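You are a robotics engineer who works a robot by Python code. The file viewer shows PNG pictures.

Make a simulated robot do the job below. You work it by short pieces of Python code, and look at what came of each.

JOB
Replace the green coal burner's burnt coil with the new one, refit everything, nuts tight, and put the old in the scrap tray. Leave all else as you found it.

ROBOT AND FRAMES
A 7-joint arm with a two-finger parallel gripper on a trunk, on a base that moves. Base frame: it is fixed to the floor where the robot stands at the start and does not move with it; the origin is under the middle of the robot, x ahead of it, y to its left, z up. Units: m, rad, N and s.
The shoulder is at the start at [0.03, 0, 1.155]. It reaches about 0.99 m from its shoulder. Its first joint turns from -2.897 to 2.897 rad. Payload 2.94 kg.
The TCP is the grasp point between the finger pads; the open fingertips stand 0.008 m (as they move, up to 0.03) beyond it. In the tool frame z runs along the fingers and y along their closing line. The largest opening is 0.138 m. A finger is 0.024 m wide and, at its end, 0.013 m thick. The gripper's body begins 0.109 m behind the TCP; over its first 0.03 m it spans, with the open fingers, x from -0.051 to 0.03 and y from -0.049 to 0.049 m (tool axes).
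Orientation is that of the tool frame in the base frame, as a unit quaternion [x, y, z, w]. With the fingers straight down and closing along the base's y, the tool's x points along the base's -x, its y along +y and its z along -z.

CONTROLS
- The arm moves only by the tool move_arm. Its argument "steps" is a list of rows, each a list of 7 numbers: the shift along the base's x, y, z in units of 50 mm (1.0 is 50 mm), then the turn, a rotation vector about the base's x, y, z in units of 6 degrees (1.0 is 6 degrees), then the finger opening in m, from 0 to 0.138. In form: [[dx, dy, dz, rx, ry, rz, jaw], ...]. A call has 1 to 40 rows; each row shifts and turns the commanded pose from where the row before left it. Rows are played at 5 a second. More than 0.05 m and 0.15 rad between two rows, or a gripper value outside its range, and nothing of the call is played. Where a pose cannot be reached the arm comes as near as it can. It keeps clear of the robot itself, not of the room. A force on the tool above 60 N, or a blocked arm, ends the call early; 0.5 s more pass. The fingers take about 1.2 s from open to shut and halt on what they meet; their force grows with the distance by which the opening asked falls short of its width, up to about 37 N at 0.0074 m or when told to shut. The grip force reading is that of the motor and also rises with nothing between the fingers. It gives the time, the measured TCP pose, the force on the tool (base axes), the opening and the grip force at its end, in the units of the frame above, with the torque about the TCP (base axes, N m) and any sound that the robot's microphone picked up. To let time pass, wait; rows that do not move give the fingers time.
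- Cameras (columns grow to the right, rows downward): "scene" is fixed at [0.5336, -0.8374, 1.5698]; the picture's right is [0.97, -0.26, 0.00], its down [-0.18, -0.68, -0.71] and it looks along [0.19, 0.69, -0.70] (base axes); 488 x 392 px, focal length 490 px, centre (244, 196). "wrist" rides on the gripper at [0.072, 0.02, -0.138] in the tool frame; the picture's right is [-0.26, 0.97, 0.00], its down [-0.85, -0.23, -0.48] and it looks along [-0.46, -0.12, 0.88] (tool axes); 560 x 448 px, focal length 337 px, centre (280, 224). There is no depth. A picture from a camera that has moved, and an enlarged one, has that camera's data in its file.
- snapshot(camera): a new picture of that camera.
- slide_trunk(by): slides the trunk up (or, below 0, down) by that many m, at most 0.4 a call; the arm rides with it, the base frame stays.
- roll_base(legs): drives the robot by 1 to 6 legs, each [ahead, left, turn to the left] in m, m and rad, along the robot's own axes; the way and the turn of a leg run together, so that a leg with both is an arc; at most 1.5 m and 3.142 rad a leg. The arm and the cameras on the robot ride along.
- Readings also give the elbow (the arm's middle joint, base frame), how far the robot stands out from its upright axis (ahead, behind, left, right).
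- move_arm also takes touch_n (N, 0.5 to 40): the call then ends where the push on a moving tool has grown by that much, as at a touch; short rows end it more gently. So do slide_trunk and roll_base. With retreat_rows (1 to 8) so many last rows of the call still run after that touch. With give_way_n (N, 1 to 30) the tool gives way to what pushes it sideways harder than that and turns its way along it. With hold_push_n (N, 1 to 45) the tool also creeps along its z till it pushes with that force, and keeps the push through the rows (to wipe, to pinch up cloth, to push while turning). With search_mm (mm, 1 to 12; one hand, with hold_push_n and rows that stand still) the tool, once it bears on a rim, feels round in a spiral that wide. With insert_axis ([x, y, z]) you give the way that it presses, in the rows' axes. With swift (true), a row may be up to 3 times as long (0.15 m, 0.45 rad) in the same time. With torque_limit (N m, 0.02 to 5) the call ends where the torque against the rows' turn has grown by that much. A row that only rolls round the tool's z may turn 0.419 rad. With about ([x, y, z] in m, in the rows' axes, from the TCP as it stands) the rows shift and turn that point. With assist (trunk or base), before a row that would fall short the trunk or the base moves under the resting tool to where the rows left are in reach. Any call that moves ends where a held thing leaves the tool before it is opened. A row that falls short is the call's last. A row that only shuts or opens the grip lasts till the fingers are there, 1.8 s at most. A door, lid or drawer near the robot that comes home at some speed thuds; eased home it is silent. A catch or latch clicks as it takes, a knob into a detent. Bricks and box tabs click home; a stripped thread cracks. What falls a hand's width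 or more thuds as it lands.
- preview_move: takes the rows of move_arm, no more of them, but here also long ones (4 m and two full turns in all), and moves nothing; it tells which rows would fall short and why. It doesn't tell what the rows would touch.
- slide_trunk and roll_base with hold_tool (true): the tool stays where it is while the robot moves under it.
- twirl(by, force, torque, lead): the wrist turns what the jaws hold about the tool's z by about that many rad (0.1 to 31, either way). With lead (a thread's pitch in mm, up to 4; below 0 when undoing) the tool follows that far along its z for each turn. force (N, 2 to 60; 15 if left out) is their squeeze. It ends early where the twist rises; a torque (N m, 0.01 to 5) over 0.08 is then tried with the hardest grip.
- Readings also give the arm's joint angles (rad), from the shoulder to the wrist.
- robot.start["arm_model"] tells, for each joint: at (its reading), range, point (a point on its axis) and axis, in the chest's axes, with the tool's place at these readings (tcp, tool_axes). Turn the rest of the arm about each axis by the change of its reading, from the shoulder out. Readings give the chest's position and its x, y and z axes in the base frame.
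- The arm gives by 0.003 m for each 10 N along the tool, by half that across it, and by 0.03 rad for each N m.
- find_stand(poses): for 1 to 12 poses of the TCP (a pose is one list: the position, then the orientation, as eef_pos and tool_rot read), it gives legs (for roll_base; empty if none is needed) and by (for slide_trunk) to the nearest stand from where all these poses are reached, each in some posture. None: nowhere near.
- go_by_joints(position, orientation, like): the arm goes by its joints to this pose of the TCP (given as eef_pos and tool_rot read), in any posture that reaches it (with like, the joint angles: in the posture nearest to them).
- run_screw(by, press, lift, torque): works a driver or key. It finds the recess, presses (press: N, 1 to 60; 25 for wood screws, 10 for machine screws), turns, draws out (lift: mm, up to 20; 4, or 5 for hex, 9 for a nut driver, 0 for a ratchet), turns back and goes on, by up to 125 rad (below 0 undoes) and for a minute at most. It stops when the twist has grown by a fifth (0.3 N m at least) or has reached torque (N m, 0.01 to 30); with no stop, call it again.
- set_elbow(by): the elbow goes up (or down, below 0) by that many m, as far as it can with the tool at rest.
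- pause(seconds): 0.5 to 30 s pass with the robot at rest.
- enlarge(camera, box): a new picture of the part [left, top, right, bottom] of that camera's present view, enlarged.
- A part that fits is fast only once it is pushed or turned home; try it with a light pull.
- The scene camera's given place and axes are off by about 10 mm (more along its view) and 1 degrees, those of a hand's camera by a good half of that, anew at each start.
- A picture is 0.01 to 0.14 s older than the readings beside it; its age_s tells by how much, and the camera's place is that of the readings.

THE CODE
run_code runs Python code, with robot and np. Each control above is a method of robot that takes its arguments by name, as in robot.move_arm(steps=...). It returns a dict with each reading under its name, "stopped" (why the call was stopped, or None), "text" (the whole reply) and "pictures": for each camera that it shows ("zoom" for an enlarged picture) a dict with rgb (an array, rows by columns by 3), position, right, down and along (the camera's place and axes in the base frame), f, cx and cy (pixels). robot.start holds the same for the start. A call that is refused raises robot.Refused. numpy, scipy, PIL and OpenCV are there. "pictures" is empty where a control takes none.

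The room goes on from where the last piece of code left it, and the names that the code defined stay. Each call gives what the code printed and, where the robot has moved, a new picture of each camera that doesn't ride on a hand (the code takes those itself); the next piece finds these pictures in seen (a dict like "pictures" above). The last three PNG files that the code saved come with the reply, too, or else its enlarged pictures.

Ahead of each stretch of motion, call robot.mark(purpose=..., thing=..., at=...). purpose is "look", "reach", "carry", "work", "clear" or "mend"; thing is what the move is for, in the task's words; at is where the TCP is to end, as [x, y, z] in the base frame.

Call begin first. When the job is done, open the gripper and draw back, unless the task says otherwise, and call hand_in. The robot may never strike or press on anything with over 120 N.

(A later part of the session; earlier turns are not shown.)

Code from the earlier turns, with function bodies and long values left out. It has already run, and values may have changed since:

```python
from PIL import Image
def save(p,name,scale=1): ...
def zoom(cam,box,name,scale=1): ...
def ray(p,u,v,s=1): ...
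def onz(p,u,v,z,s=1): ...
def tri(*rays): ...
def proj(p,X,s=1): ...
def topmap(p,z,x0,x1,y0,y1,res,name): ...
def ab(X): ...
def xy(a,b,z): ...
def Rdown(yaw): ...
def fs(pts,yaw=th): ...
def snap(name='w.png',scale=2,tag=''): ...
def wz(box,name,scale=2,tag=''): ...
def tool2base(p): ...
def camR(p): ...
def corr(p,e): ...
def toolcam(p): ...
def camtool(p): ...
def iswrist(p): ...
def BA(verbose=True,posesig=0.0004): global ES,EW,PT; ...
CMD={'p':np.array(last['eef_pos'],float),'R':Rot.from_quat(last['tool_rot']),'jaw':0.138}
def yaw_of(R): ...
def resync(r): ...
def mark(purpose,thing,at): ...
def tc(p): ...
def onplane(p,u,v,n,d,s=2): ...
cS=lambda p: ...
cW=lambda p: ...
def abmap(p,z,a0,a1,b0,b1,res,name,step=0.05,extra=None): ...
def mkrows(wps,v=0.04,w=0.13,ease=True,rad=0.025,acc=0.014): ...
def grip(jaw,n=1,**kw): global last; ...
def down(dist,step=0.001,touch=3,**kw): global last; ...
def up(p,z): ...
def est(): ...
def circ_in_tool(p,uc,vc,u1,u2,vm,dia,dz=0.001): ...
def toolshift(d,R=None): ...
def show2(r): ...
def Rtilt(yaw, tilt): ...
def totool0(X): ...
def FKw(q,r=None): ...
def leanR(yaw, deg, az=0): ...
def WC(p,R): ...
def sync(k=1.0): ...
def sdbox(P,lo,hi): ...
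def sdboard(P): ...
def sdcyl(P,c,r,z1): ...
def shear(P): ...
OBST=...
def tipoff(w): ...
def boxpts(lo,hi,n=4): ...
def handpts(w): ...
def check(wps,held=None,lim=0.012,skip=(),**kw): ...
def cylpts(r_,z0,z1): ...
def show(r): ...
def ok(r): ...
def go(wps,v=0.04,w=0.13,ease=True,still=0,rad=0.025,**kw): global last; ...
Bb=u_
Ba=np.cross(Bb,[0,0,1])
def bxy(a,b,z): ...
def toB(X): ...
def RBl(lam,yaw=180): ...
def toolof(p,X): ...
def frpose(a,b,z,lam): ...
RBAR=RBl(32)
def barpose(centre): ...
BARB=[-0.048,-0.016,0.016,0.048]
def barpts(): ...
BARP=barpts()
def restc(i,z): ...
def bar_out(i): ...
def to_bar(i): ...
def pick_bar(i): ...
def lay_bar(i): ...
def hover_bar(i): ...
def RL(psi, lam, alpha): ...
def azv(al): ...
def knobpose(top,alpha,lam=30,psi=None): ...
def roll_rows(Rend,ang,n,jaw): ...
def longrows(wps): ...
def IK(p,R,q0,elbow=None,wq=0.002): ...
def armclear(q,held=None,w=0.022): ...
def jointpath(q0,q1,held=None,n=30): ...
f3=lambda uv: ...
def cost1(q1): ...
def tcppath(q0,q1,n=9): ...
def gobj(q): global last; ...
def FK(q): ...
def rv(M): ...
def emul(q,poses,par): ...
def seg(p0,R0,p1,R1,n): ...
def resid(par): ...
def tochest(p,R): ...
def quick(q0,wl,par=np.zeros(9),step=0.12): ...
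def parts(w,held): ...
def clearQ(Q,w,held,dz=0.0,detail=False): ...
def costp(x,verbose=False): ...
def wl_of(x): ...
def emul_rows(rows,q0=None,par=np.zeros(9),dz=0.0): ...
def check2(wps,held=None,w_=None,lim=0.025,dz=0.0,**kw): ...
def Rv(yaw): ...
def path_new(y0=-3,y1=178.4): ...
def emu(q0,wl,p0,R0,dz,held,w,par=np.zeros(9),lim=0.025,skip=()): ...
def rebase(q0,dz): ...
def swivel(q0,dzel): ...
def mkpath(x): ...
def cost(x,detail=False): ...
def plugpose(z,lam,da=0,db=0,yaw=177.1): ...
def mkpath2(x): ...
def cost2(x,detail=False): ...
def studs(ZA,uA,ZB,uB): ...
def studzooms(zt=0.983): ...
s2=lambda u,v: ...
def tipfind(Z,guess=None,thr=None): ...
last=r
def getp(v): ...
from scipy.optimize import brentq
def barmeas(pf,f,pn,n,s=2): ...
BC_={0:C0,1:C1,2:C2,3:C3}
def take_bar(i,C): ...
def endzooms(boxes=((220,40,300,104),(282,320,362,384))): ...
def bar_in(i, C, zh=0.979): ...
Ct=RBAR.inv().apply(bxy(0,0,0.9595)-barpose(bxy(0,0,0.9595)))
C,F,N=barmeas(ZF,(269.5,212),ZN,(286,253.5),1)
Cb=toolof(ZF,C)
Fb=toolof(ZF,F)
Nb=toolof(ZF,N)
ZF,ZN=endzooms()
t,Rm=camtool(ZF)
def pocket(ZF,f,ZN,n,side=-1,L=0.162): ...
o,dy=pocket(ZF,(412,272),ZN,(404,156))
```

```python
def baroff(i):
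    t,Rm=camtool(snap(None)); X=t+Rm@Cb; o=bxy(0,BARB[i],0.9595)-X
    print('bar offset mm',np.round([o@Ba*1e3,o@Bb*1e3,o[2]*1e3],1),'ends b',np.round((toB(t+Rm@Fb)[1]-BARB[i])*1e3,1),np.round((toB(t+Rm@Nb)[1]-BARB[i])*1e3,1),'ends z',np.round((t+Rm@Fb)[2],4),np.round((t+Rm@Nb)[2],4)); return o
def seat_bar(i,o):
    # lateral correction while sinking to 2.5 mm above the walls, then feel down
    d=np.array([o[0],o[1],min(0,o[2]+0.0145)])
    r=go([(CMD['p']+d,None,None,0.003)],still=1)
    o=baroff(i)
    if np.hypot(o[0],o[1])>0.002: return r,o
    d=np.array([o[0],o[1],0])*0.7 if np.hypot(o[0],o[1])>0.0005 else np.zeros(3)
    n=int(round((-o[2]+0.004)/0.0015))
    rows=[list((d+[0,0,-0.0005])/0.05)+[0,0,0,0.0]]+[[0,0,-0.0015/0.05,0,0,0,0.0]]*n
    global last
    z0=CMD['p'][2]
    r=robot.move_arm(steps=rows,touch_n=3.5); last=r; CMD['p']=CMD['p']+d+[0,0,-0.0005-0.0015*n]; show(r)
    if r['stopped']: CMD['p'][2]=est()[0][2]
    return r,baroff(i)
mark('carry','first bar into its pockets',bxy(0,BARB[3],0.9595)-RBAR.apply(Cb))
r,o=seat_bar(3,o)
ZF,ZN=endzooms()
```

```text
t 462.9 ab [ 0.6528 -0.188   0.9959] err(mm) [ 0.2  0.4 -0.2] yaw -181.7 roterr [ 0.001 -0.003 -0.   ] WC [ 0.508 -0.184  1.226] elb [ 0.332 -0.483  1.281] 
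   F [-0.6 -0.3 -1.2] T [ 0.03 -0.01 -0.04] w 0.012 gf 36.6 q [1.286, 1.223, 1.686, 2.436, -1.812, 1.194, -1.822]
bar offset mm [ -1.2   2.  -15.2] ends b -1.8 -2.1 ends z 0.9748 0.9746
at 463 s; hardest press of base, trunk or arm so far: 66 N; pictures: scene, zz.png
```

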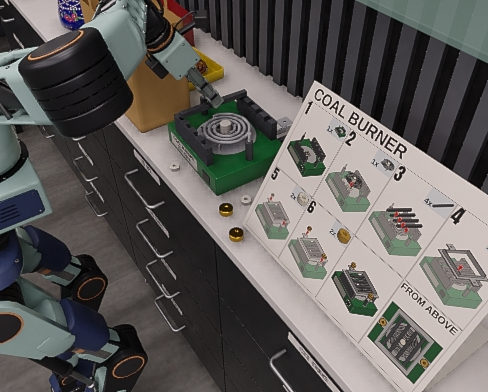

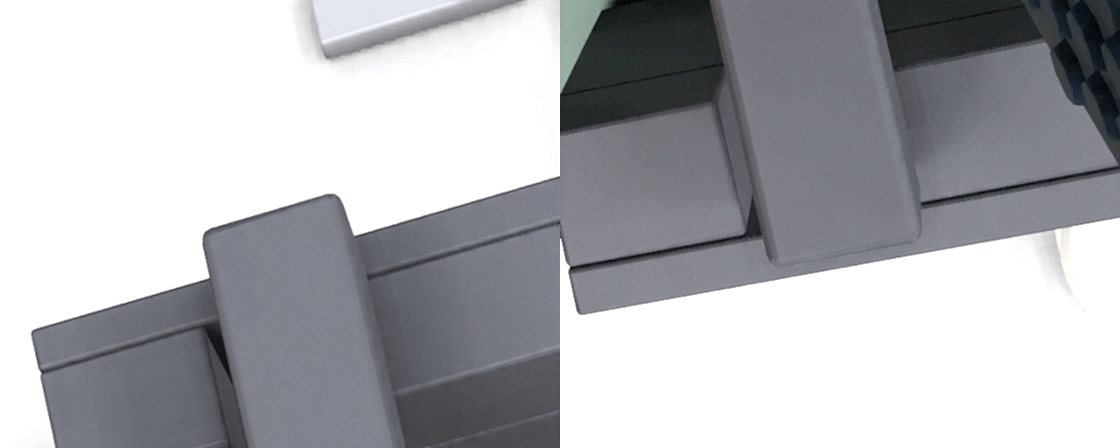

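```python
o,dy=pocket(ZF,(205,326),ZN,(186,237),side=1); print(ab(o),dy)
d=np.array([o[0],o[1],0])*0.75+[0,0,-0.001]
r=go([(CMD['p']+d,None,None,0.002)],still=1)
o=baroff(3)
ZF,ZN=endzooms()
```

```text
z 0.96 pocket [0.0812 0.0481 0.96  ] [-0.0808  0.0478  0.96  ] offset far [  0.    1.9 -14.8] near [ -2.    1.9 -14.6]
[-0.0009  0.0019 -0.0147] 0.008203033915358827
t 463.4 ab [ 0.6522 -0.1849  0.9953] err(mm) [0.3 2.1 0.2] yaw -181.6 roterr [ 0.001 -0.005 -0.   ] WC [ 0.507 -0.181  1.225] elb [ 0.334 -0.482  1.286] 
   F [-0.6 -0.2 -0.8] T [-0.05  0.05  0.01] w 0.012 gf 37.0 q [1.279, 1.222, 1.682, 2.44, -1.819, 1.196, -1.81]
bar offset mm [  0.8  -0.2 -13.8] ends b 0.5 -0.1 ends z 0.9733 0.9732
at 463 s; hardest press of base, trunk or arm so far: 66 N; pictures: scene, zz.png
```

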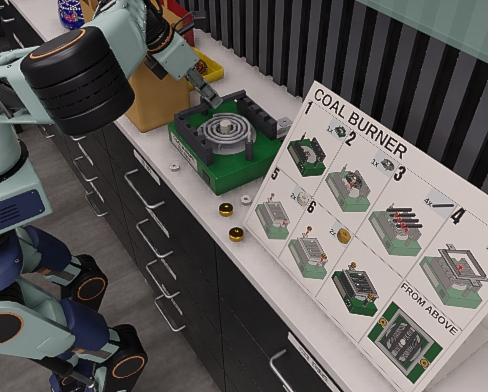

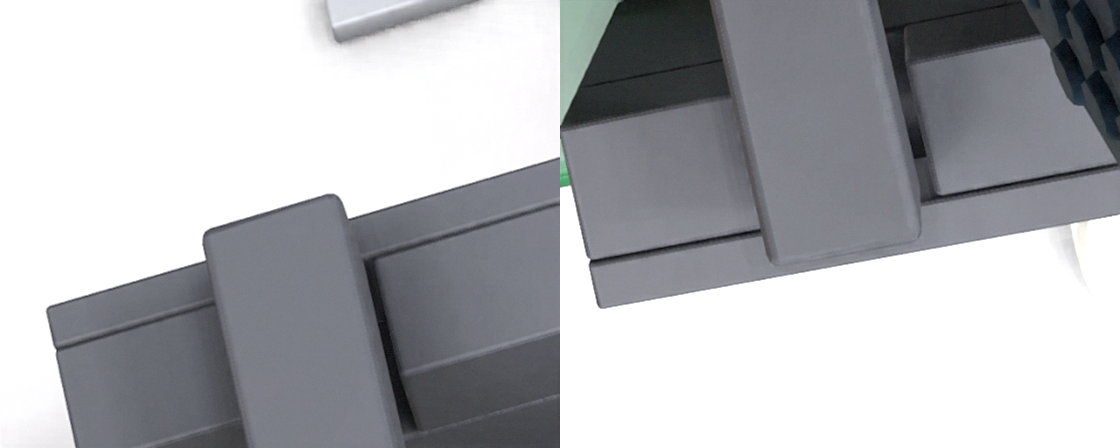

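```python
o,dy=pocket(ZF,(375,258),ZN,(375,196),side=-1); print(ab(o),dy)
def feel(d,dist,step=0.0015,touch=3.5):
    global last
    n=int(round(dist/step)); j=float(CMD['jaw'])
    rows=[list((np.array(d)+[0,0,-step/2])/0.05)+[0,0,0,j]]+[[0,0,-step/0.05,0,0,0,j]]*n
    r=robot.move_arm(steps=rows,touch_n=touch); last=r; CMD['p']=CMD['p']+d+[0,0,-step/2-step*n]; show(r)
    if r['stopped']: CMD['p'][2]=est()[0][2]
    return r
r=feel(0.5*np.array([o[0],o[1],0]),0.0165)
o=baroff(3)
ZF,ZN=endzooms()
```

```text
z 0.9599 pocket [0.0802 0.0487 0.9599] [-0.0818  0.048   0.9599] offset far [  1.    0.2 -13.4] near [ -1.    0.1 -13.3]
[-0.      0.0001 -0.0133] 0.010792063175071313
t 466.4 ab [ 0.6526 -0.1858  0.9798] err(mm) [0.8 1.1 1.9] yaw -181.7 roterr [ 0.003 -0.005  0.   ] WC [ 0.507 -0.182  1.21 ] elb [ 0.34  -0.484  1.275] 
   F [-0.3 -0.6 -0.1] T [-0.02 -0.15 -0.01] w 0.012 gf 36.7 q [1.267, 1.248, 1.637, 2.45, -1.874, 1.194, -1.787]
   > stopped in row 12: the force on the tool changed by as much as was asked; the commanded pose now lies on the row's line, as far along as the tool got
bar offset mm [-0.3  1.9  0.3] ends b -1.9 -2.0 ends z 0.9593 0.959
at 466 s; hardest press of base, trunk or arm so far: 66 N; pictures: scene, zz.png
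```

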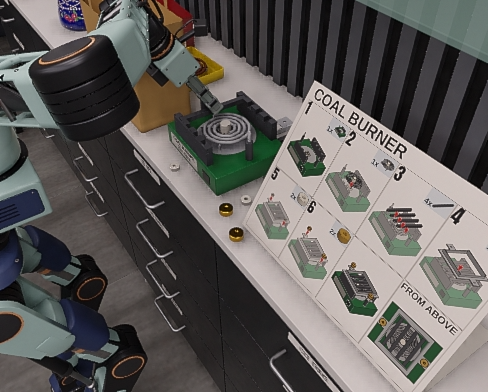

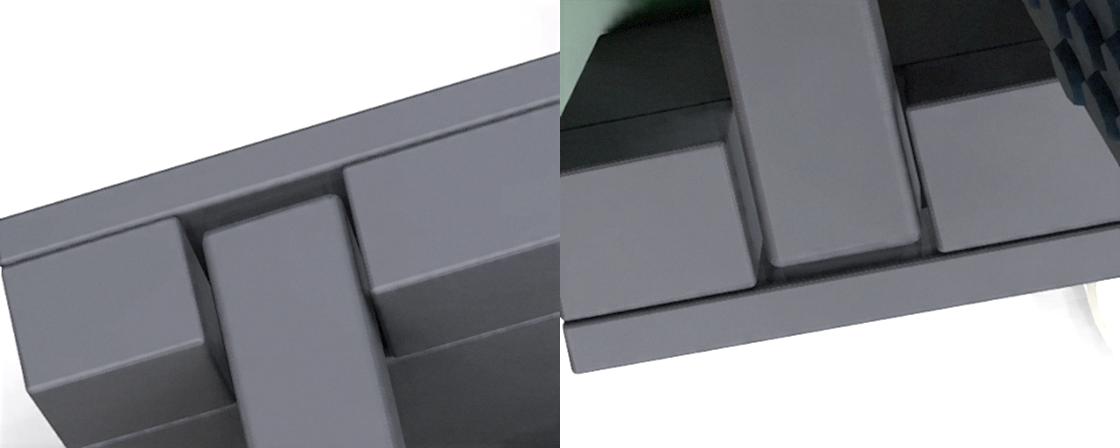

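```python
def to_rest(C,zh=0.02):
    pr=barpose(up(C,0.8905)); p0=CMD['p'].copy()
    return [(p0+[0,0,0.016],None,0.02,0.012),(up(p0+0.3*(pr-p0),1.016),None,0.02,0.03),(up(p0+0.62*(pr-p0),1.014),None,0.02,0.035),(up(pr,0.98)-0.01*Ba,None,0.02,0.035),(pr+[0,0,zh],RBAR,0.02,0.02)]
wl=to_rest(BC_[2]); rows=check2(wl,None,0.02,lim=0.025)
mark('clear','first bar, seated',CMD['p']+[0,0,0.016])
r=grip(0.02)
mark('reach','second bar',barpose(up(BC_[2],0.8905)))
r=go(wl,still=1)
W56=snap('w.png',2)
S56=zoom('scene',[160,80,290,184],'s.png',2)
```

```text
12 rows q [ 1.11  1.42  1.45  1.8  -1.86  1.01 -2.3 ] elb [ 0.393 -0.473  1.211] minq2 1.23 dq 0.05 {'finger-bwall': (23, 5), 'knuckle-studB': (16, 0), 'finger-studB': (17, 0), 'finger-bars': (23, 11), 'finger-coil': (17, 0)}
12 rows q [ 1.09  1.3   1.36  1.8  -1.79  0.9  -2.27] elb [ 0.395 -0.463  1.247] minq2 1.22 dq 0.05 {'finger-bwall': (23, 5), 'knuckle-studB': (16, 0), 'finger-studB': (17, 0), 'finger-bars': (23, 11), 'finger-coil': (17, 0)}
every row is in reach
t 466.9 ab [ 0.6527 -0.1858  0.9798] err(mm) [ 0.9  1.1 -0.7] yaw -181.7 roterr [ 0.003 -0.005  0.   ] WC [ 0.507 -0.182  1.21 ] elb [ 0.34  -0.484  1.275] 
   F [-0.2  0.1  0.1] T [-0.03  0.04 -0.03] w 0.0201 gf 0.1 q [1.267, 1.248, 1.637, 2.45, -1.874, 1.194, -1.789]
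   > mean force: [-0.08, 0.13, 0.36]
t 469.7 ab [ 0.8309 -0.289   0.9322] err(mm) [-0.5  1.2 -0.3] yaw -181.8 roterr [ 0.002 -0.005 -0.002] WC [ 0.686 -0.285  1.162] elb [ 0.395 -0.476  1.209] 
   F [ 0.3 -0.1 -1.1] T [-0.03  0.    0.01] w 0.0201 gf 0.1 q [1.11, 1.412, 1.452, 1.808, -1.861, 1.011, -2.292]
at 470 s; hardest press of base, trunk or arm so far: 66 N; pictures: scene, w.png, s.png
```

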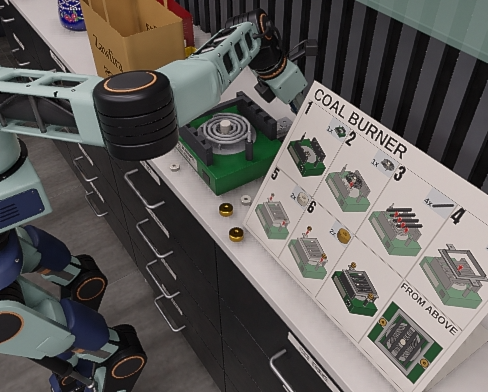

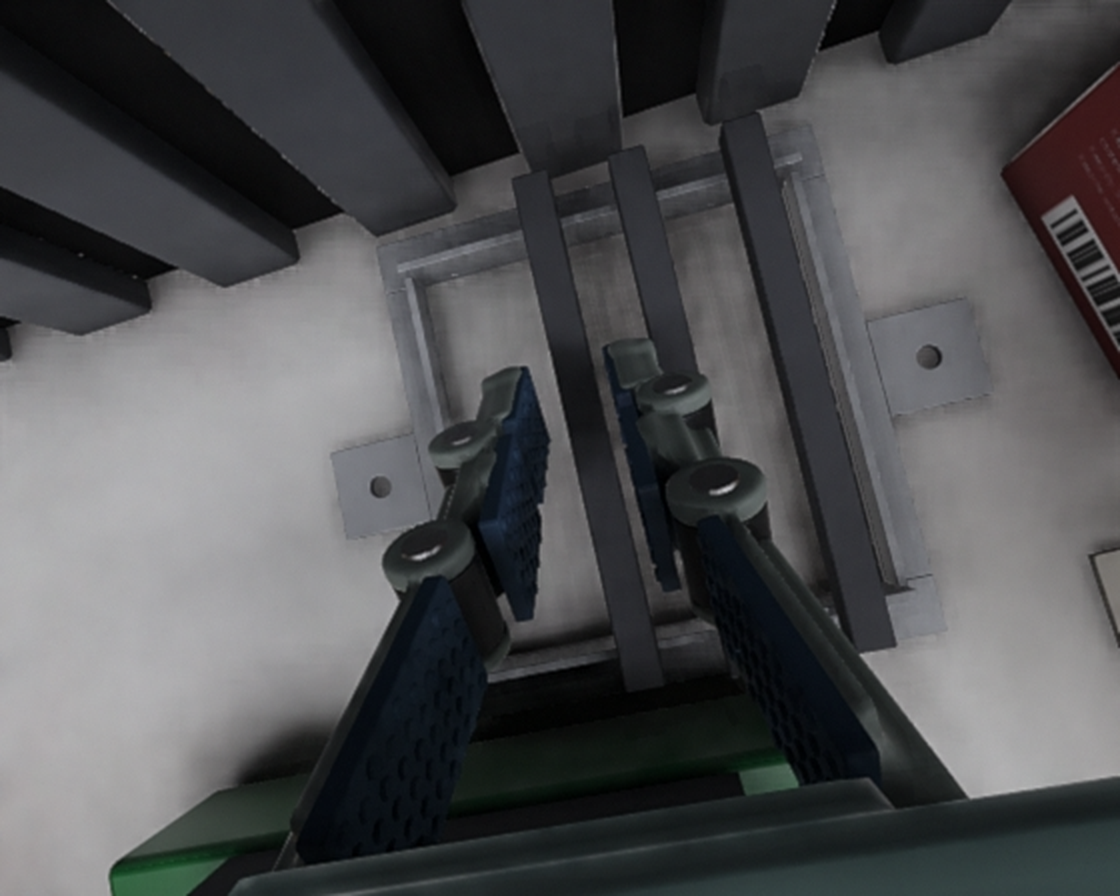

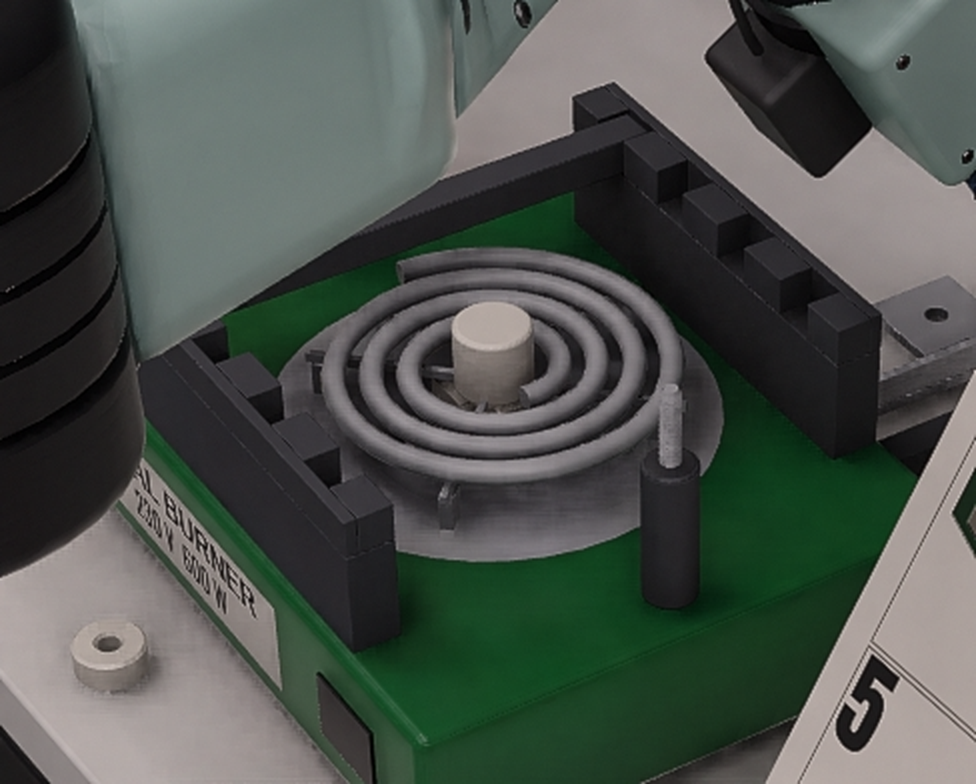

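```python
C2,_,_=barmeas(W56,(530,174),W56,(645,689))
r=take_bar(2,C2+[0,0,0.0])
ZF,ZN=endzooms()
```

```text
centre [ 0.8395 -0.2891  0.8898] B [ 0.1817 -0.05    0.8898] yaw -1.73 tool [-14.8  -0.4  40.8]
d [  0.3   0.5 -19.7]
t 471.0 ab [ 0.8317 -0.2893  0.912 ] err(mm) [ 0.1  0.4 -0.9] yaw -181.7 roterr [ 0.001 -0.003 -0.   ] WC [ 0.687 -0.285  1.142] elb [ 0.399 -0.472  1.203] 
   F [ 0.2 -0.2  0. ] T [-0.04 -0.01  0.01] w 0.0201 gf 0.2 q [1.105, 1.435, 1.419, 1.806, -1.897, 0.988, -2.276]
t 471.9 ab [ 0.8301 -0.2893  0.9116] err(mm) [-1.5  0.4 -1.3] yaw -181.7 roterr [ 0.001 -0.003 -0.   ] WC [ 0.685 -0.285  1.142] elb [ 0.392 -0.471  1.202] 
   F [-0.6 -0.8 -1.2] T [ 0.03 -0.02  0.01] w 0.0121 gf 36.8 q [1.105, 1.433, 1.421, 1.806, -1.895, 0.99, -2.276]
   > mean force: [0.03, -0.05, -0.1]
at 472 s; hardest press of base, trunk or arm so far: 66 N; pictures: scene, zz.png
```

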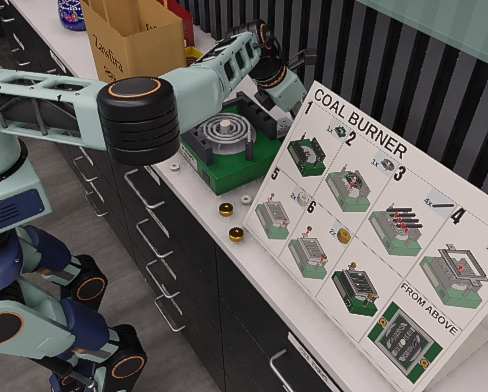

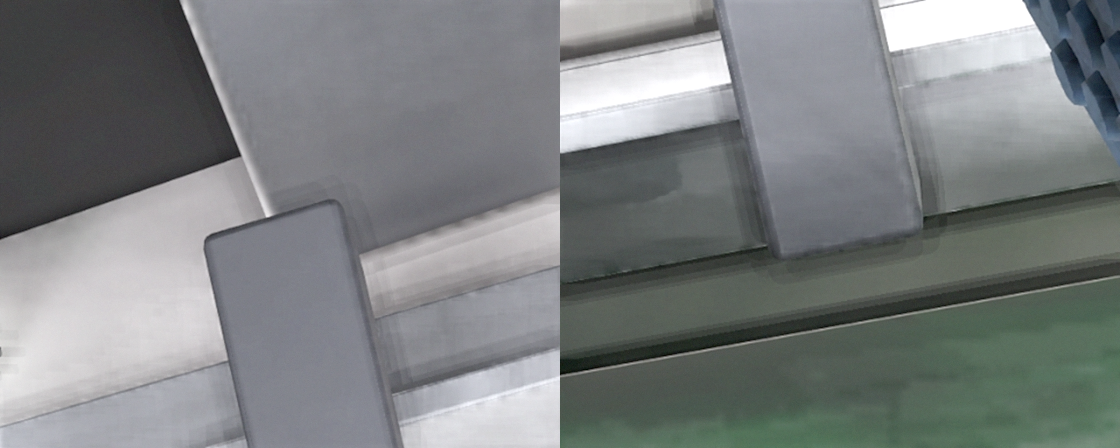

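```python
def held(f,n):
    global Cb,Fb,Nb
    C,F,N=barmeas(ZF,f,ZN,n,1); Cb=toolof(ZF,C); Fb=toolof(ZF,F); Nb=toolof(ZF,N)
held((271,217),(288,246))
def bar_in(i,C,zh=0.976,db=-0.0015,da=0.0003):
    pose=lambda X: np.array(X)-RBAR.apply(C)
    c0=CMD['p']+RBAR.apply(C); tg=bxy(da,BARB[i]+db,zh)
    zc=1.010 if i==0 else 0.996
    m1=c0+0.45*(tg-c0)
    return [(pose(c0+[0,0,0.012]-0.002*Ba),None,None,0.008),(pose(up(c0,0.986)-0.003*Ba),None,None,0.03),(pose(up(m1,zc)),None,None,0.035),(pose(up(tg,zh+0.014)),None,None,0.03),(pose(tg),None,None,0.006)]
wl=bar_in(2,Cb); rows=check2(wl,BARP,0.012,lim=0.02,rad=0.012)
mark('carry','second bar into its pockets',bxy(0,BARB[2],0.9595)-RBAR.apply(Cb))
r=go(wl,rad=0.012,still=2)
ZF,ZN=endzooms(); o=baroff(2)
```

```text
centre [ 0.8396 -0.2901  0.8906] B [ 0.1818 -0.051   0.8906] yaw -1.47 tool [-4.4 -0.  24.3]
14 rows q [ 1.39  1.23  1.68  2.43 -1.79  1.15 -1.92] elb [ 0.3   -0.494  1.283] minq2 1.22 dq 0.06 {'fore-shelf': (19, 4), 'WC-shelf': (20, 4), 'held-base': (7, 2), 'held-fwall': (5, 13), 'held-bwall': (5, 13), 'held-wall': (11, 0), 'held-bars': (5, 0), 'finger-bars': (7, 0), 'held-coil': (20, 13)}
14 rows q [ 1.39  1.24  1.69  2.43 -1.79  1.15 -1.93] elb [ 0.3   -0.495  1.281] minq2 1.24 dq 0.06 {'fore-shelf': (19, 4), 'WC-shelf': (20, 4), 'held-base': (7, 2), 'held-fwall': (5, 13), 'held-bwall': (5, 13), 'held-wall': (11, 0), 'held-bars': (5, 0), 'finger-bars': (7, 0), 'held-coil': (20, 13)}
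every row is in reach
t 475.2 ab [ 0.6518 -0.219   0.9992] err(mm) [0.8 0.2 0.3] yaw -181.7 roterr [ 0.001 -0.003 -0.   ] WC [ 0.507 -0.215  1.229] elb [ 0.301 -0.495  1.281] 
   F [-0.4 -0.4 -1.1] T [-0.04  0.03  0.  ] w 0.0121 gf 36.5 q [1.384, 1.234, 1.693, 2.428, -1.789, 1.154, -1.925]
   > mean force: [0.2, -0.08, -1.45]
bar offset mm [ -1.7   2.3 -17.3] ends b -2.0 -2.6 ends z 0.9767 0.9768
at 475 s; hardest press of base, trunk or arm so far: 66 N; pictures: scene, zz.png
```

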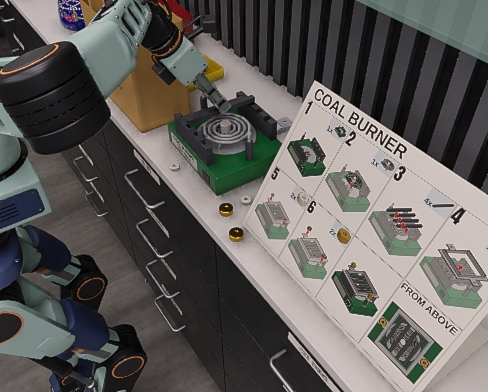

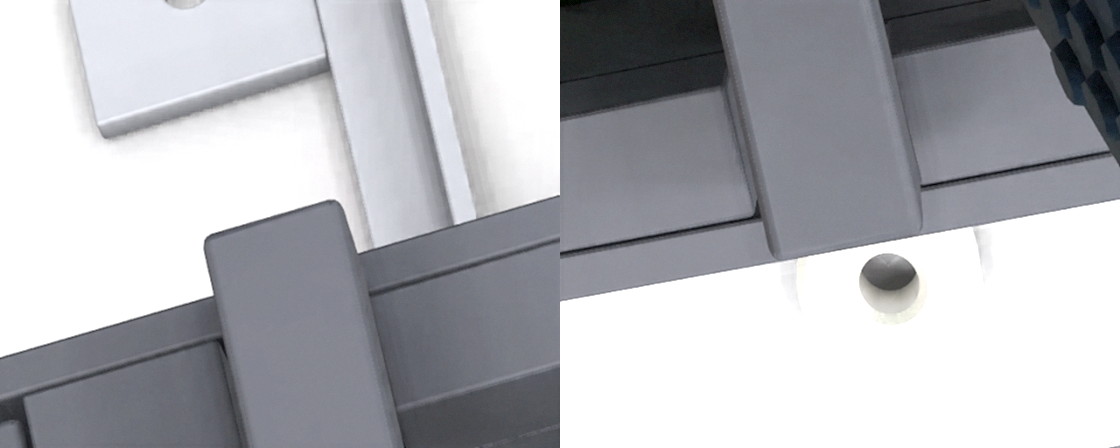

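```python
o,dy=pocket(ZF,(219,339),ZN,(196,218),side=1); print(ab(o),dy)
d=np.array([o[0],o[1],0])*0.75+[0,0,o[2]+0.014]
r=go([(CMD['p']+d,None,None,0.0015)],still=1)
ZF,ZN=endzooms(); o=baroff(2)
```

```text
z 0.9596 pocket [0.0818 0.0153 0.9596] [-0.0802  0.0147  0.9596] offset far [  0.1   1.3 -17.1] near [ -1.9   1.3 -17.2]
[-0.0009  0.0013 -0.0171] -0.019221094091788467
t 476.1 ab [ 0.6502 -0.2175  0.9952] err(mm) [-0.1  0.7 -0.6] yaw -181.6 roterr [ 0.002 -0.001  0.002] WC [ 0.506 -0.214  1.226] elb [ 0.301 -0.496  1.281] 
   F [ 0.2 -0.4 -1.2] T [-0.01  0.07  0.03] w 0.0121 gf 36.8 q [1.382, 1.236, 1.681, 2.435, -1.803, 1.15, -1.913]
bar offset mm [  2.3   0.5 -11.6] ends b -0.2 -0.8 ends z 0.9709 0.9713
at 476 s; hardest press of base, trunk or arm so far: 66 N; pictures: scene, zz.png
```

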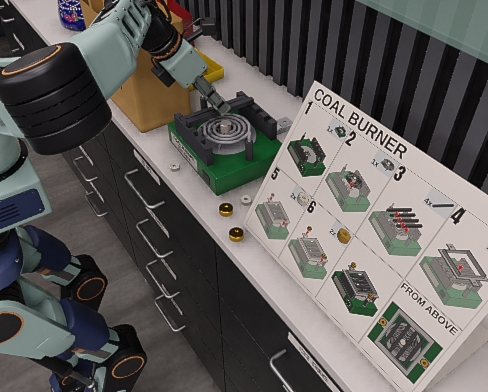

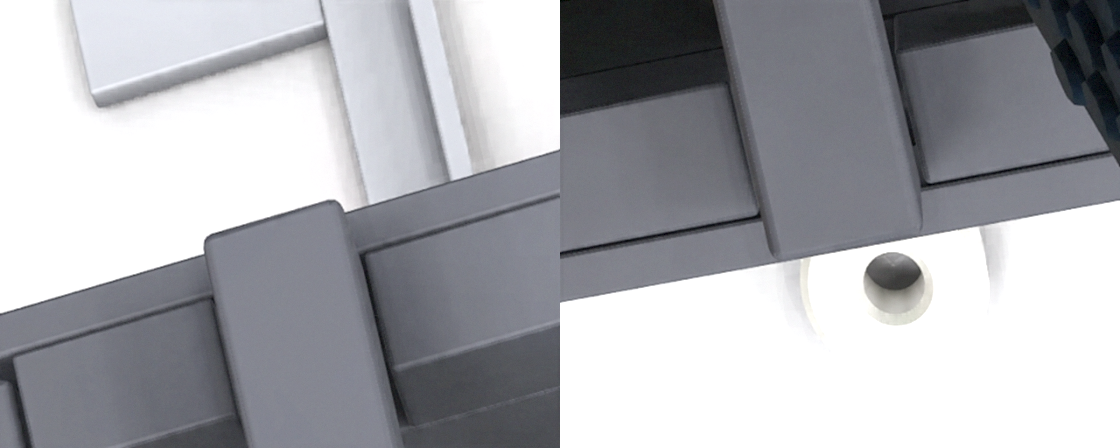

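```python
o,dy=pocket(ZF,(364,254),ZN,(366,185),side=-1); print(ab(o),dy)
r=feel(0.6*np.array([o[0],o[1],0]),0.0165)
o=baroff(2)
ZF,ZN=endzooms()
```

```text
z 0.9584 pocket [0.0792 0.0167 0.9584] [-0.0828  0.016   0.9584] offset far [  1.5   0.9 -12.5] near [ -0.5   0.8 -12.9]
[ 0.0005  0.0009 -0.0127] 0.034148323495627304
t 479.0 ab [ 0.651  -0.2175  0.9817] err(mm) [0.4 0.2 3.1] yaw -181.6 roterr [ 0.007 -0.009  0.003] WC [ 0.504 -0.215  1.211] elb [ 0.305 -0.497  1.272] 
   F [ 0.7  0.3 -1.7] T [ 0.01 -0.01  0.04] w 0.0121 gf 36.4 q [1.375, 1.26, 1.639, 2.452, -1.868, 1.145, -1.885]
   > stopped in row 12: the force on the tool changed by as much as was asked; the commanded pose now lies on the row's line, as far along as the tool got
bar offset mm [0.3 0.1 0.3] ends b 0.3 -0.5 ends z 0.9597 0.9586
at 479 s; hardest press of base, trunk or arm so far: 66 N; pictures: scene, zz.png
```

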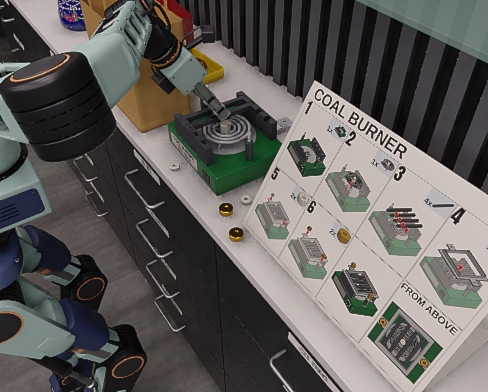

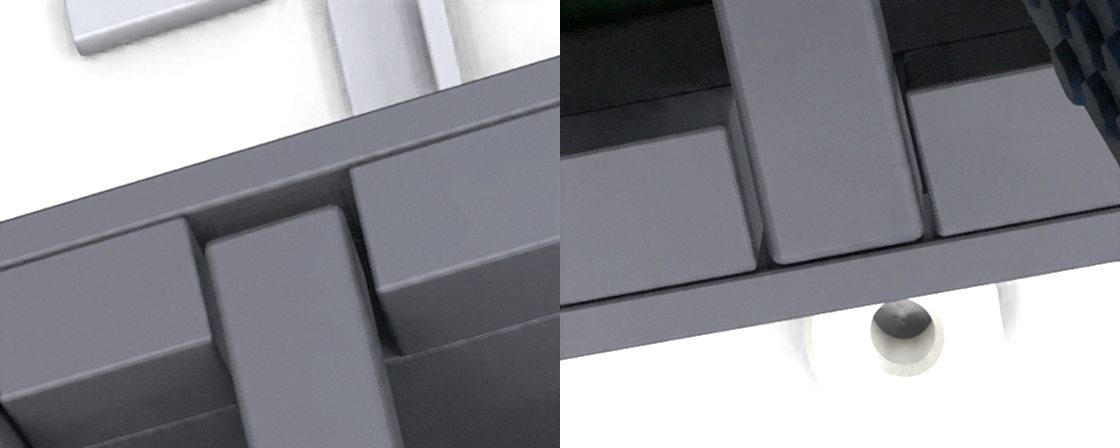

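```python
mark('clear','second bar, seated',CMD['p']+[0,0,0.016])
r=grip(0.02)
ZF,ZN=endzooms()
wl=to_rest(BC_[1]); rows=check2(wl,None,0.02,lim=0.02)
mark('reach','third bar',barpose(up(BC_[1],0.8905)))
r=go(wl,still=1)
W57=snap('w.png',2)
S57=zoom('scene',[160,80,290,184],'s.png',2)
```

```text
t 479.5 ab [ 0.6512 -0.2174  0.982 ] err(mm) [0.6 0.3 0.1] yaw -181.6 roterr [-0.001 -0.001 -0.001] WC [ 0.507 -0.213  1.213] elb [ 0.306 -0.495  1.273] 
   F [-0.3 -0.2  0.1] T [-0.01 -0.02  0.01] w 0.0199 gf 0.0 q [1.368, 1.255, 1.641, 2.442, -1.85, 1.148, -1.895]
   > mean force: [0.17, -0.14, -0.45]
11 rows q [ 1.16  1.42  1.45  1.77 -1.82  0.99 -2.39] elb [ 0.379 -0.481  1.209] minq2 1.24 dq 0.06 {'finger-coil': (10, 0)}
11 rows q [ 1.14  1.32  1.36  1.77 -1.75  0.88 -2.36] elb [ 0.381 -0.473  1.243] minq2 1.23 dq 0.06 {'finger-coil': (10, 0)}
every row is in reach
t 482.2 ab [ 0.8302 -0.3183  0.9337] err(mm) [0.2 2.6 1.2] yaw -181.6 roterr [-0.001 -0.001 -0.001] WC [ 0.686 -0.314  1.164] elb [ 0.38  -0.48   1.214] 
   F [-0.  -0.4  0.2] T [ 0.   -0.02  0.  ] w 0.0199 gf 0.1 q [1.152, 1.412, 1.447, 1.775, -1.82, 0.984, -2.377]
at 482 s; hardest press of base, trunk or arm so far: 66 N; pictures: scene, zz.png, w.png, s.png
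```

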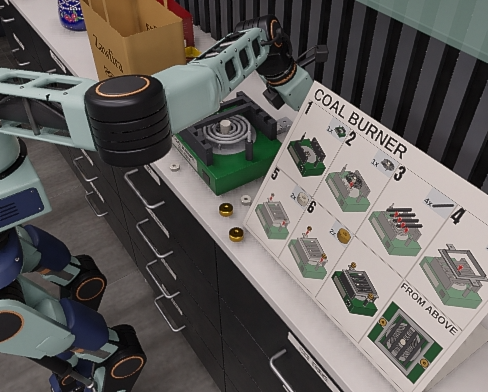

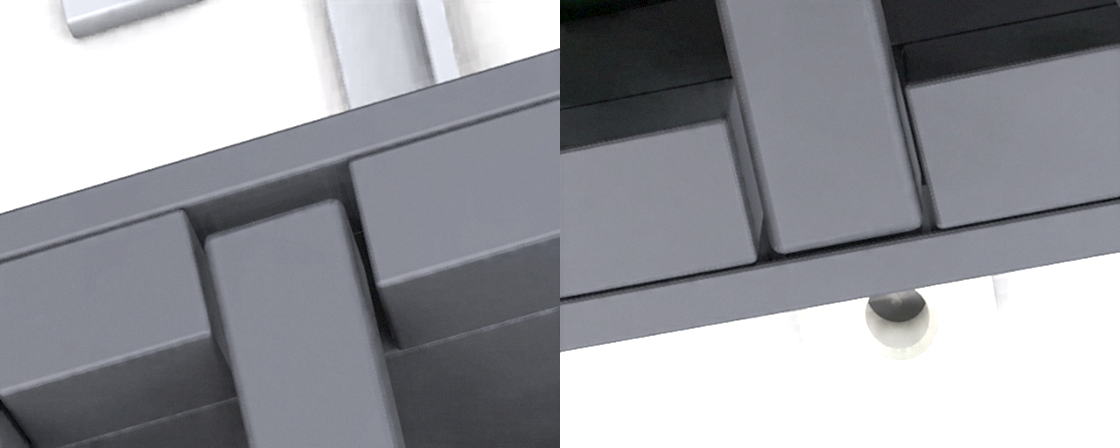

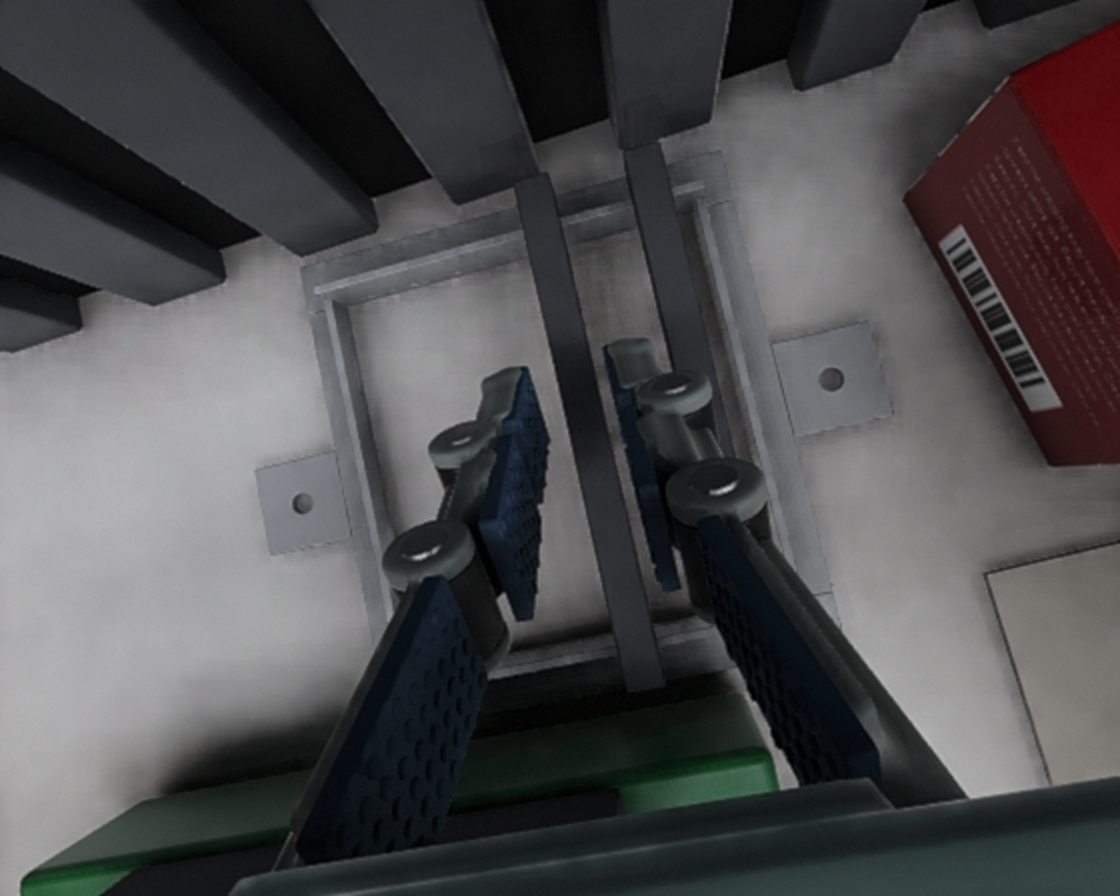

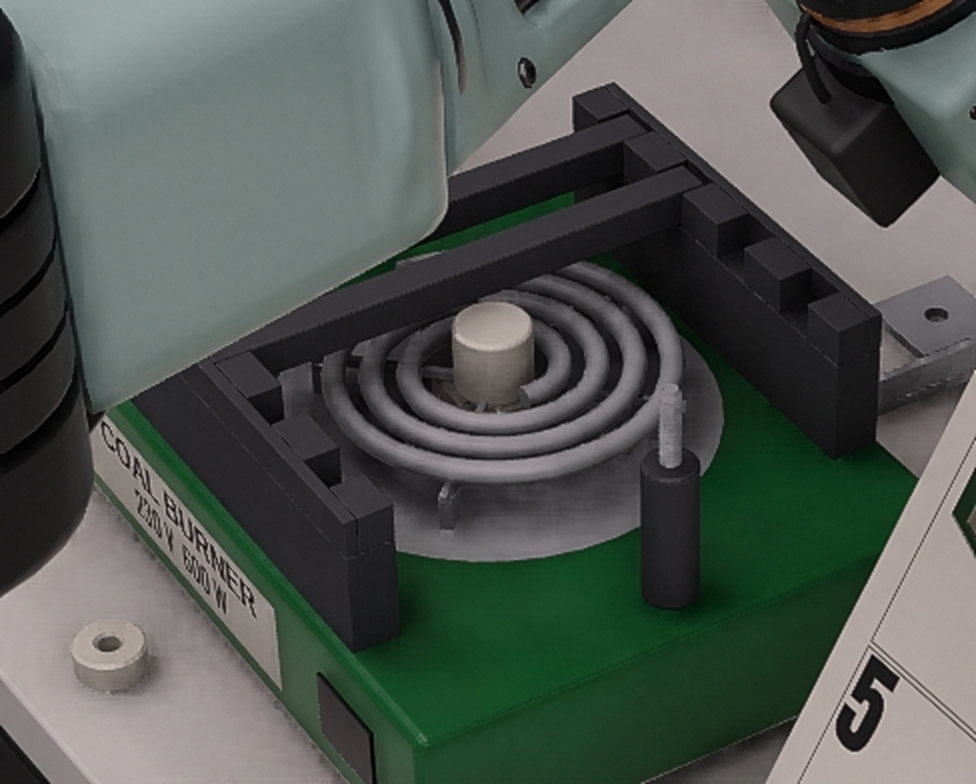

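```python
C1,_,_=barmeas(W57,(531,177),W57,(646,690))
r=take_bar(1,C1)
ZF,ZN=endzooms()
```

```text
centre [ 0.8374 -0.3195  0.8892] B [ 0.1805 -0.0804  0.8892] yaw -1.57 tool [-16.   -0.4  41.2]
d [ -0.7   0.3 -20.1]
t 483.3 ab [ 0.8281 -0.3191  0.9143] err(mm) [-1.2  1.5  1.9] yaw -181.6 roterr [-0.001 -0.001 -0.001] WC [ 0.684 -0.314  1.145] elb [ 0.376 -0.482  1.199] 
   F [0.  0.  0.6] T [0.02 0.   0.  ] w 0.0199 gf 0.0 q [1.154, 1.433, 1.424, 1.782, -1.854, 0.969, -2.363]
t 484.3 ab [ 0.8281 -0.3191  0.9142] err(mm) [-1.2  1.5  1.8] yaw -181.6 roterr [-0.001 -0.001 -0.001] WC [ 0.684 -0.314  1.145] elb [ 0.376 -0.482  1.199] 
   F [-0.1  0.1  0.4] T [0.01 0.01 0.05] w 0.012 gf 36.4 q [1.154, 1.433, 1.422, 1.782, -1.854, 0.969, -2.363]
   > mean force: [0.04, 0.01, 0.39]
at 484 s; hardest press of base, trunk or arm so far: 66 N; pictures: scene, zz.png
```

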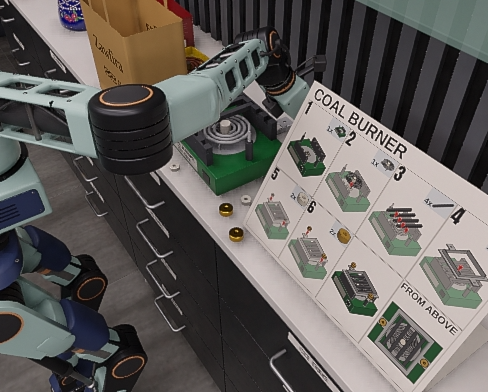

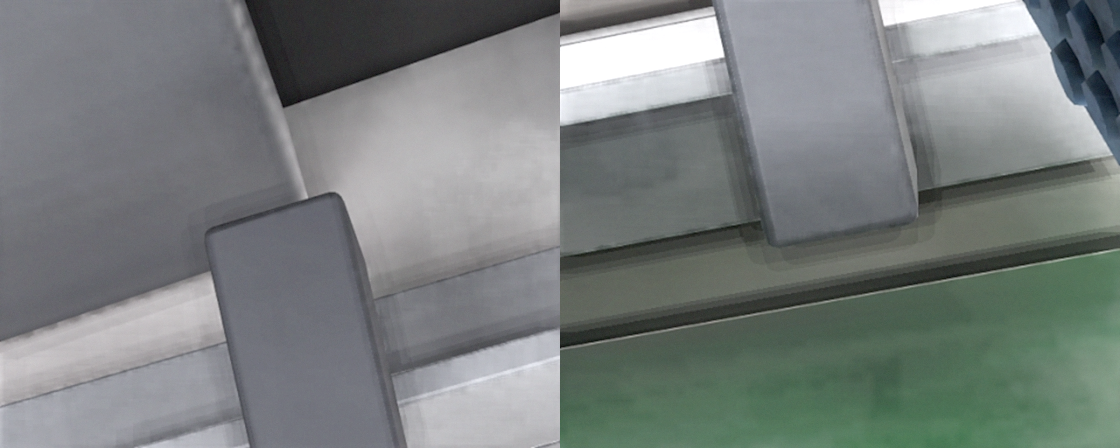

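```python
held((271,210),(283,234))
wl=bar_in(1,Cb,zh=0.975,db=-0.0007,da=0.0); rows=check2(wl,BARP,0.012,lim=0.02,rad=0.012)
mark('carry','third bar into its pockets',bxy(0,BARB[1],0.9595)-RBAR.apply(Cb))
r=go(wl,rad=0.012,still=2)
ZF,ZN=endzooms(); o=baroff(1)
```

```text
centre [ 0.8361 -0.3202  0.89  ] B [ 0.1792 -0.0812  0.89  ] yaw -1.66 tool [-4.2 -0.1 25.1]
14 rows q [ 1.48  1.24  1.68  2.42 -1.77  1.1  -2.03] elb [ 0.269 -0.502  1.28 ] minq2 1.23 dq 0.06 {'held-base': (5, 2), 'held-fwall': (4, 13), 'held-bwall': (4, 13), 'held-wall': (14, 0), 'held-bars': (4, 0), 'finger-bars': (6, 0), 'held-coil': (19, 13)}
14 rows q [ 1.48  1.24  1.68  2.42 -1.77  1.11 -2.03] elb [ 0.27  -0.503  1.279] minq2 1.24 dq 0.06 {'held-base': (5, 2), 'held-fwall': (4, 13), 'held-bwall': (4, 13), 'held-wall': (14, 0), 'held-bars': (4, 0), 'finger-bars': (6, 0), 'held-coil': (19, 13)}
every row is in reach
t 487.6 ab [ 0.65   -0.2492  0.9978] err(mm) [ 0.9  1.3 -0.7] yaw -181.6 roterr [-0.001 -0.001 -0.001] WC [ 0.506 -0.245  1.228] elb [ 0.27  -0.503  1.279] 
   F [ 0.2 -0.2 -1.1] T [-0.02  0.04  0.02] w 0.012 gf 37.1 q [1.478, 1.232, 1.686, 2.414, -1.763, 1.101, -2.032]
   > mean force: [-0.31, -0.01, -2.09]
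bar offset mm [  0.9   1.7 -17.4] ends b -1.6 -1.9 ends z 0.977 0.9768
at 488 s; hardest press of base, trunk or arm so far: 66 N; pictures: scene, zz.png
```

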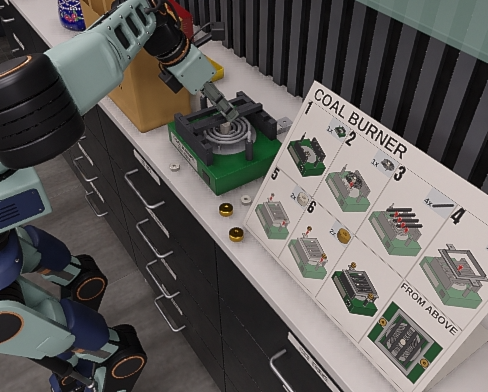

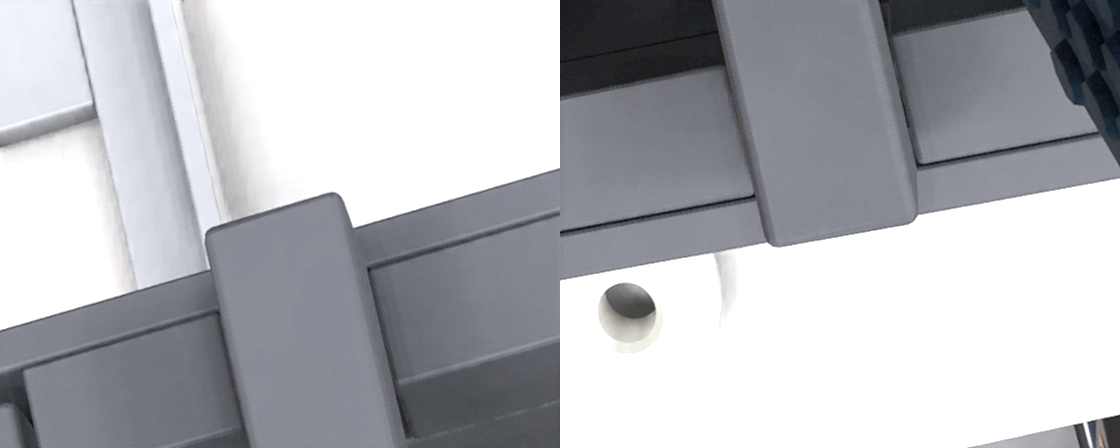

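```python
o,dy=pocket(ZF,(369,268),ZN,(358,165),side=-1); print(ab(o),dy)
if np.hypot(o[0],o[1])<0.0015:
    r=feel(0.7*np.array([o[0],o[1],0]),-o[2]+0.003)
    o=baroff(1)
    ZF,ZN=endzooms()
```

```text
z 0.961 pocket [ 0.0805 -0.0165  0.961 ] [-0.0815 -0.0169  0.961 ] offset far [  1.4   1.1 -16. ] near [ -0.6   1.  -15.7]
[ 0.0004  0.001  -0.0159] 0.01128160110329412
t 491.0 ab [ 0.65   -0.2476  0.9823] err(mm) [0.6 2.1 4.1] yaw -181.4 roterr [-0.    -0.002  0.004] WC [ 0.506 -0.244  1.213] elb [ 0.276 -0.503  1.27 ] 
   F [-0.1 -0.7 -0.3] T [ 0.01 -0.17  0.04] w 0.012 gf 37.0 q [1.463, 1.257, 1.641, 2.426, -1.824, 1.098, -2.002]
   > stopped in row 14: the force on the tool changed by as much as was asked; the commanded pose now lies on the row's line, as far along as the tool got
bar offset mm [-0.1 -0.3  1.2] ends b 0.4 0.1 ends z 0.9585 0.9581
at 491 s; hardest press of base, trunk or arm so far: 66 N; pictures: scene, zz.png
```

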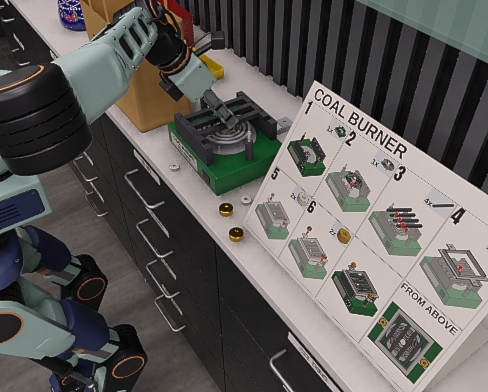

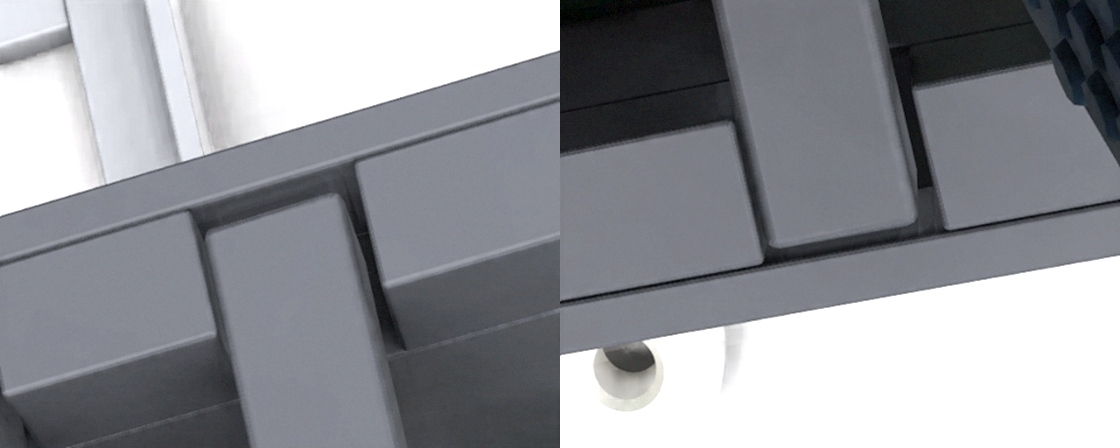

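```python
wl=to_rest(BC_[0]); rows=check2(wl,None,0.02,lim=0.025)
mark('clear','third bar, seated',CMD['p']+[0,0,0.016])
r=grip(0.02)
mark('reach','fourth bar',barpose(up(BC_[0],0.8905)))
r=go(wl,still=1)
W58=snap('w.png',2)
S58=zoom('scene',[160,80,290,184],'s.png',2)
```

```text
12 rows q [ 1.2   1.43  1.45  1.73 -1.78  0.96 -2.49] elb [ 0.364 -0.489  1.207] minq2 1.24 dq 0.05 {'finger-bwall': (23, 5), 'finger-bars': (23, 11), 'finger-coil': (10, 0)}
12 rows q [ 1.19  1.32  1.36  1.73 -1.7   0.86 -2.46] elb [ 0.367 -0.481  1.241] minq2 1.23 dq 0.05 {'finger-bwall': (23, 5), 'finger-bars': (23, 11), 'finger-coil': (10, 0)}
every row is in reach
t 491.6 ab [ 0.6501 -0.2475  0.9823] err(mm) [0.6 2.2 0.3] yaw -181.4 roterr [-0.    -0.002  0.004] WC [ 0.506 -0.244  1.213] elb [ 0.276 -0.503  1.27 ] 
   F [ 0.5 -0.3  0.4] T [-0.04  0.   -0.02] w 0.0199 gf 0.2 q [1.463, 1.257, 1.639, 2.426, -1.826, 1.098, -2.0]
   > mean force: [-0.21, -0.11, -0.16]
t 494.6 ab [ 0.8296 -0.3553  0.9314] err(mm) [ 0.5  0.8 -1.1] yaw -181.4 roterr [-0.    -0.002  0.004] WC [ 0.685 -0.351  1.162] elb [ 0.367 -0.489  1.207] 
   F [-0.1 -0.3  1.5] T [-0.02 -0.02 -0.01] w 0.0199 gf 0.0 q [1.201, 1.428, 1.452, 1.731, -1.782, 0.965, -2.482]
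at 495 s; hardest press of base, trunk or arm so far: 66 N; pictures: scene, w.png, s.png
```

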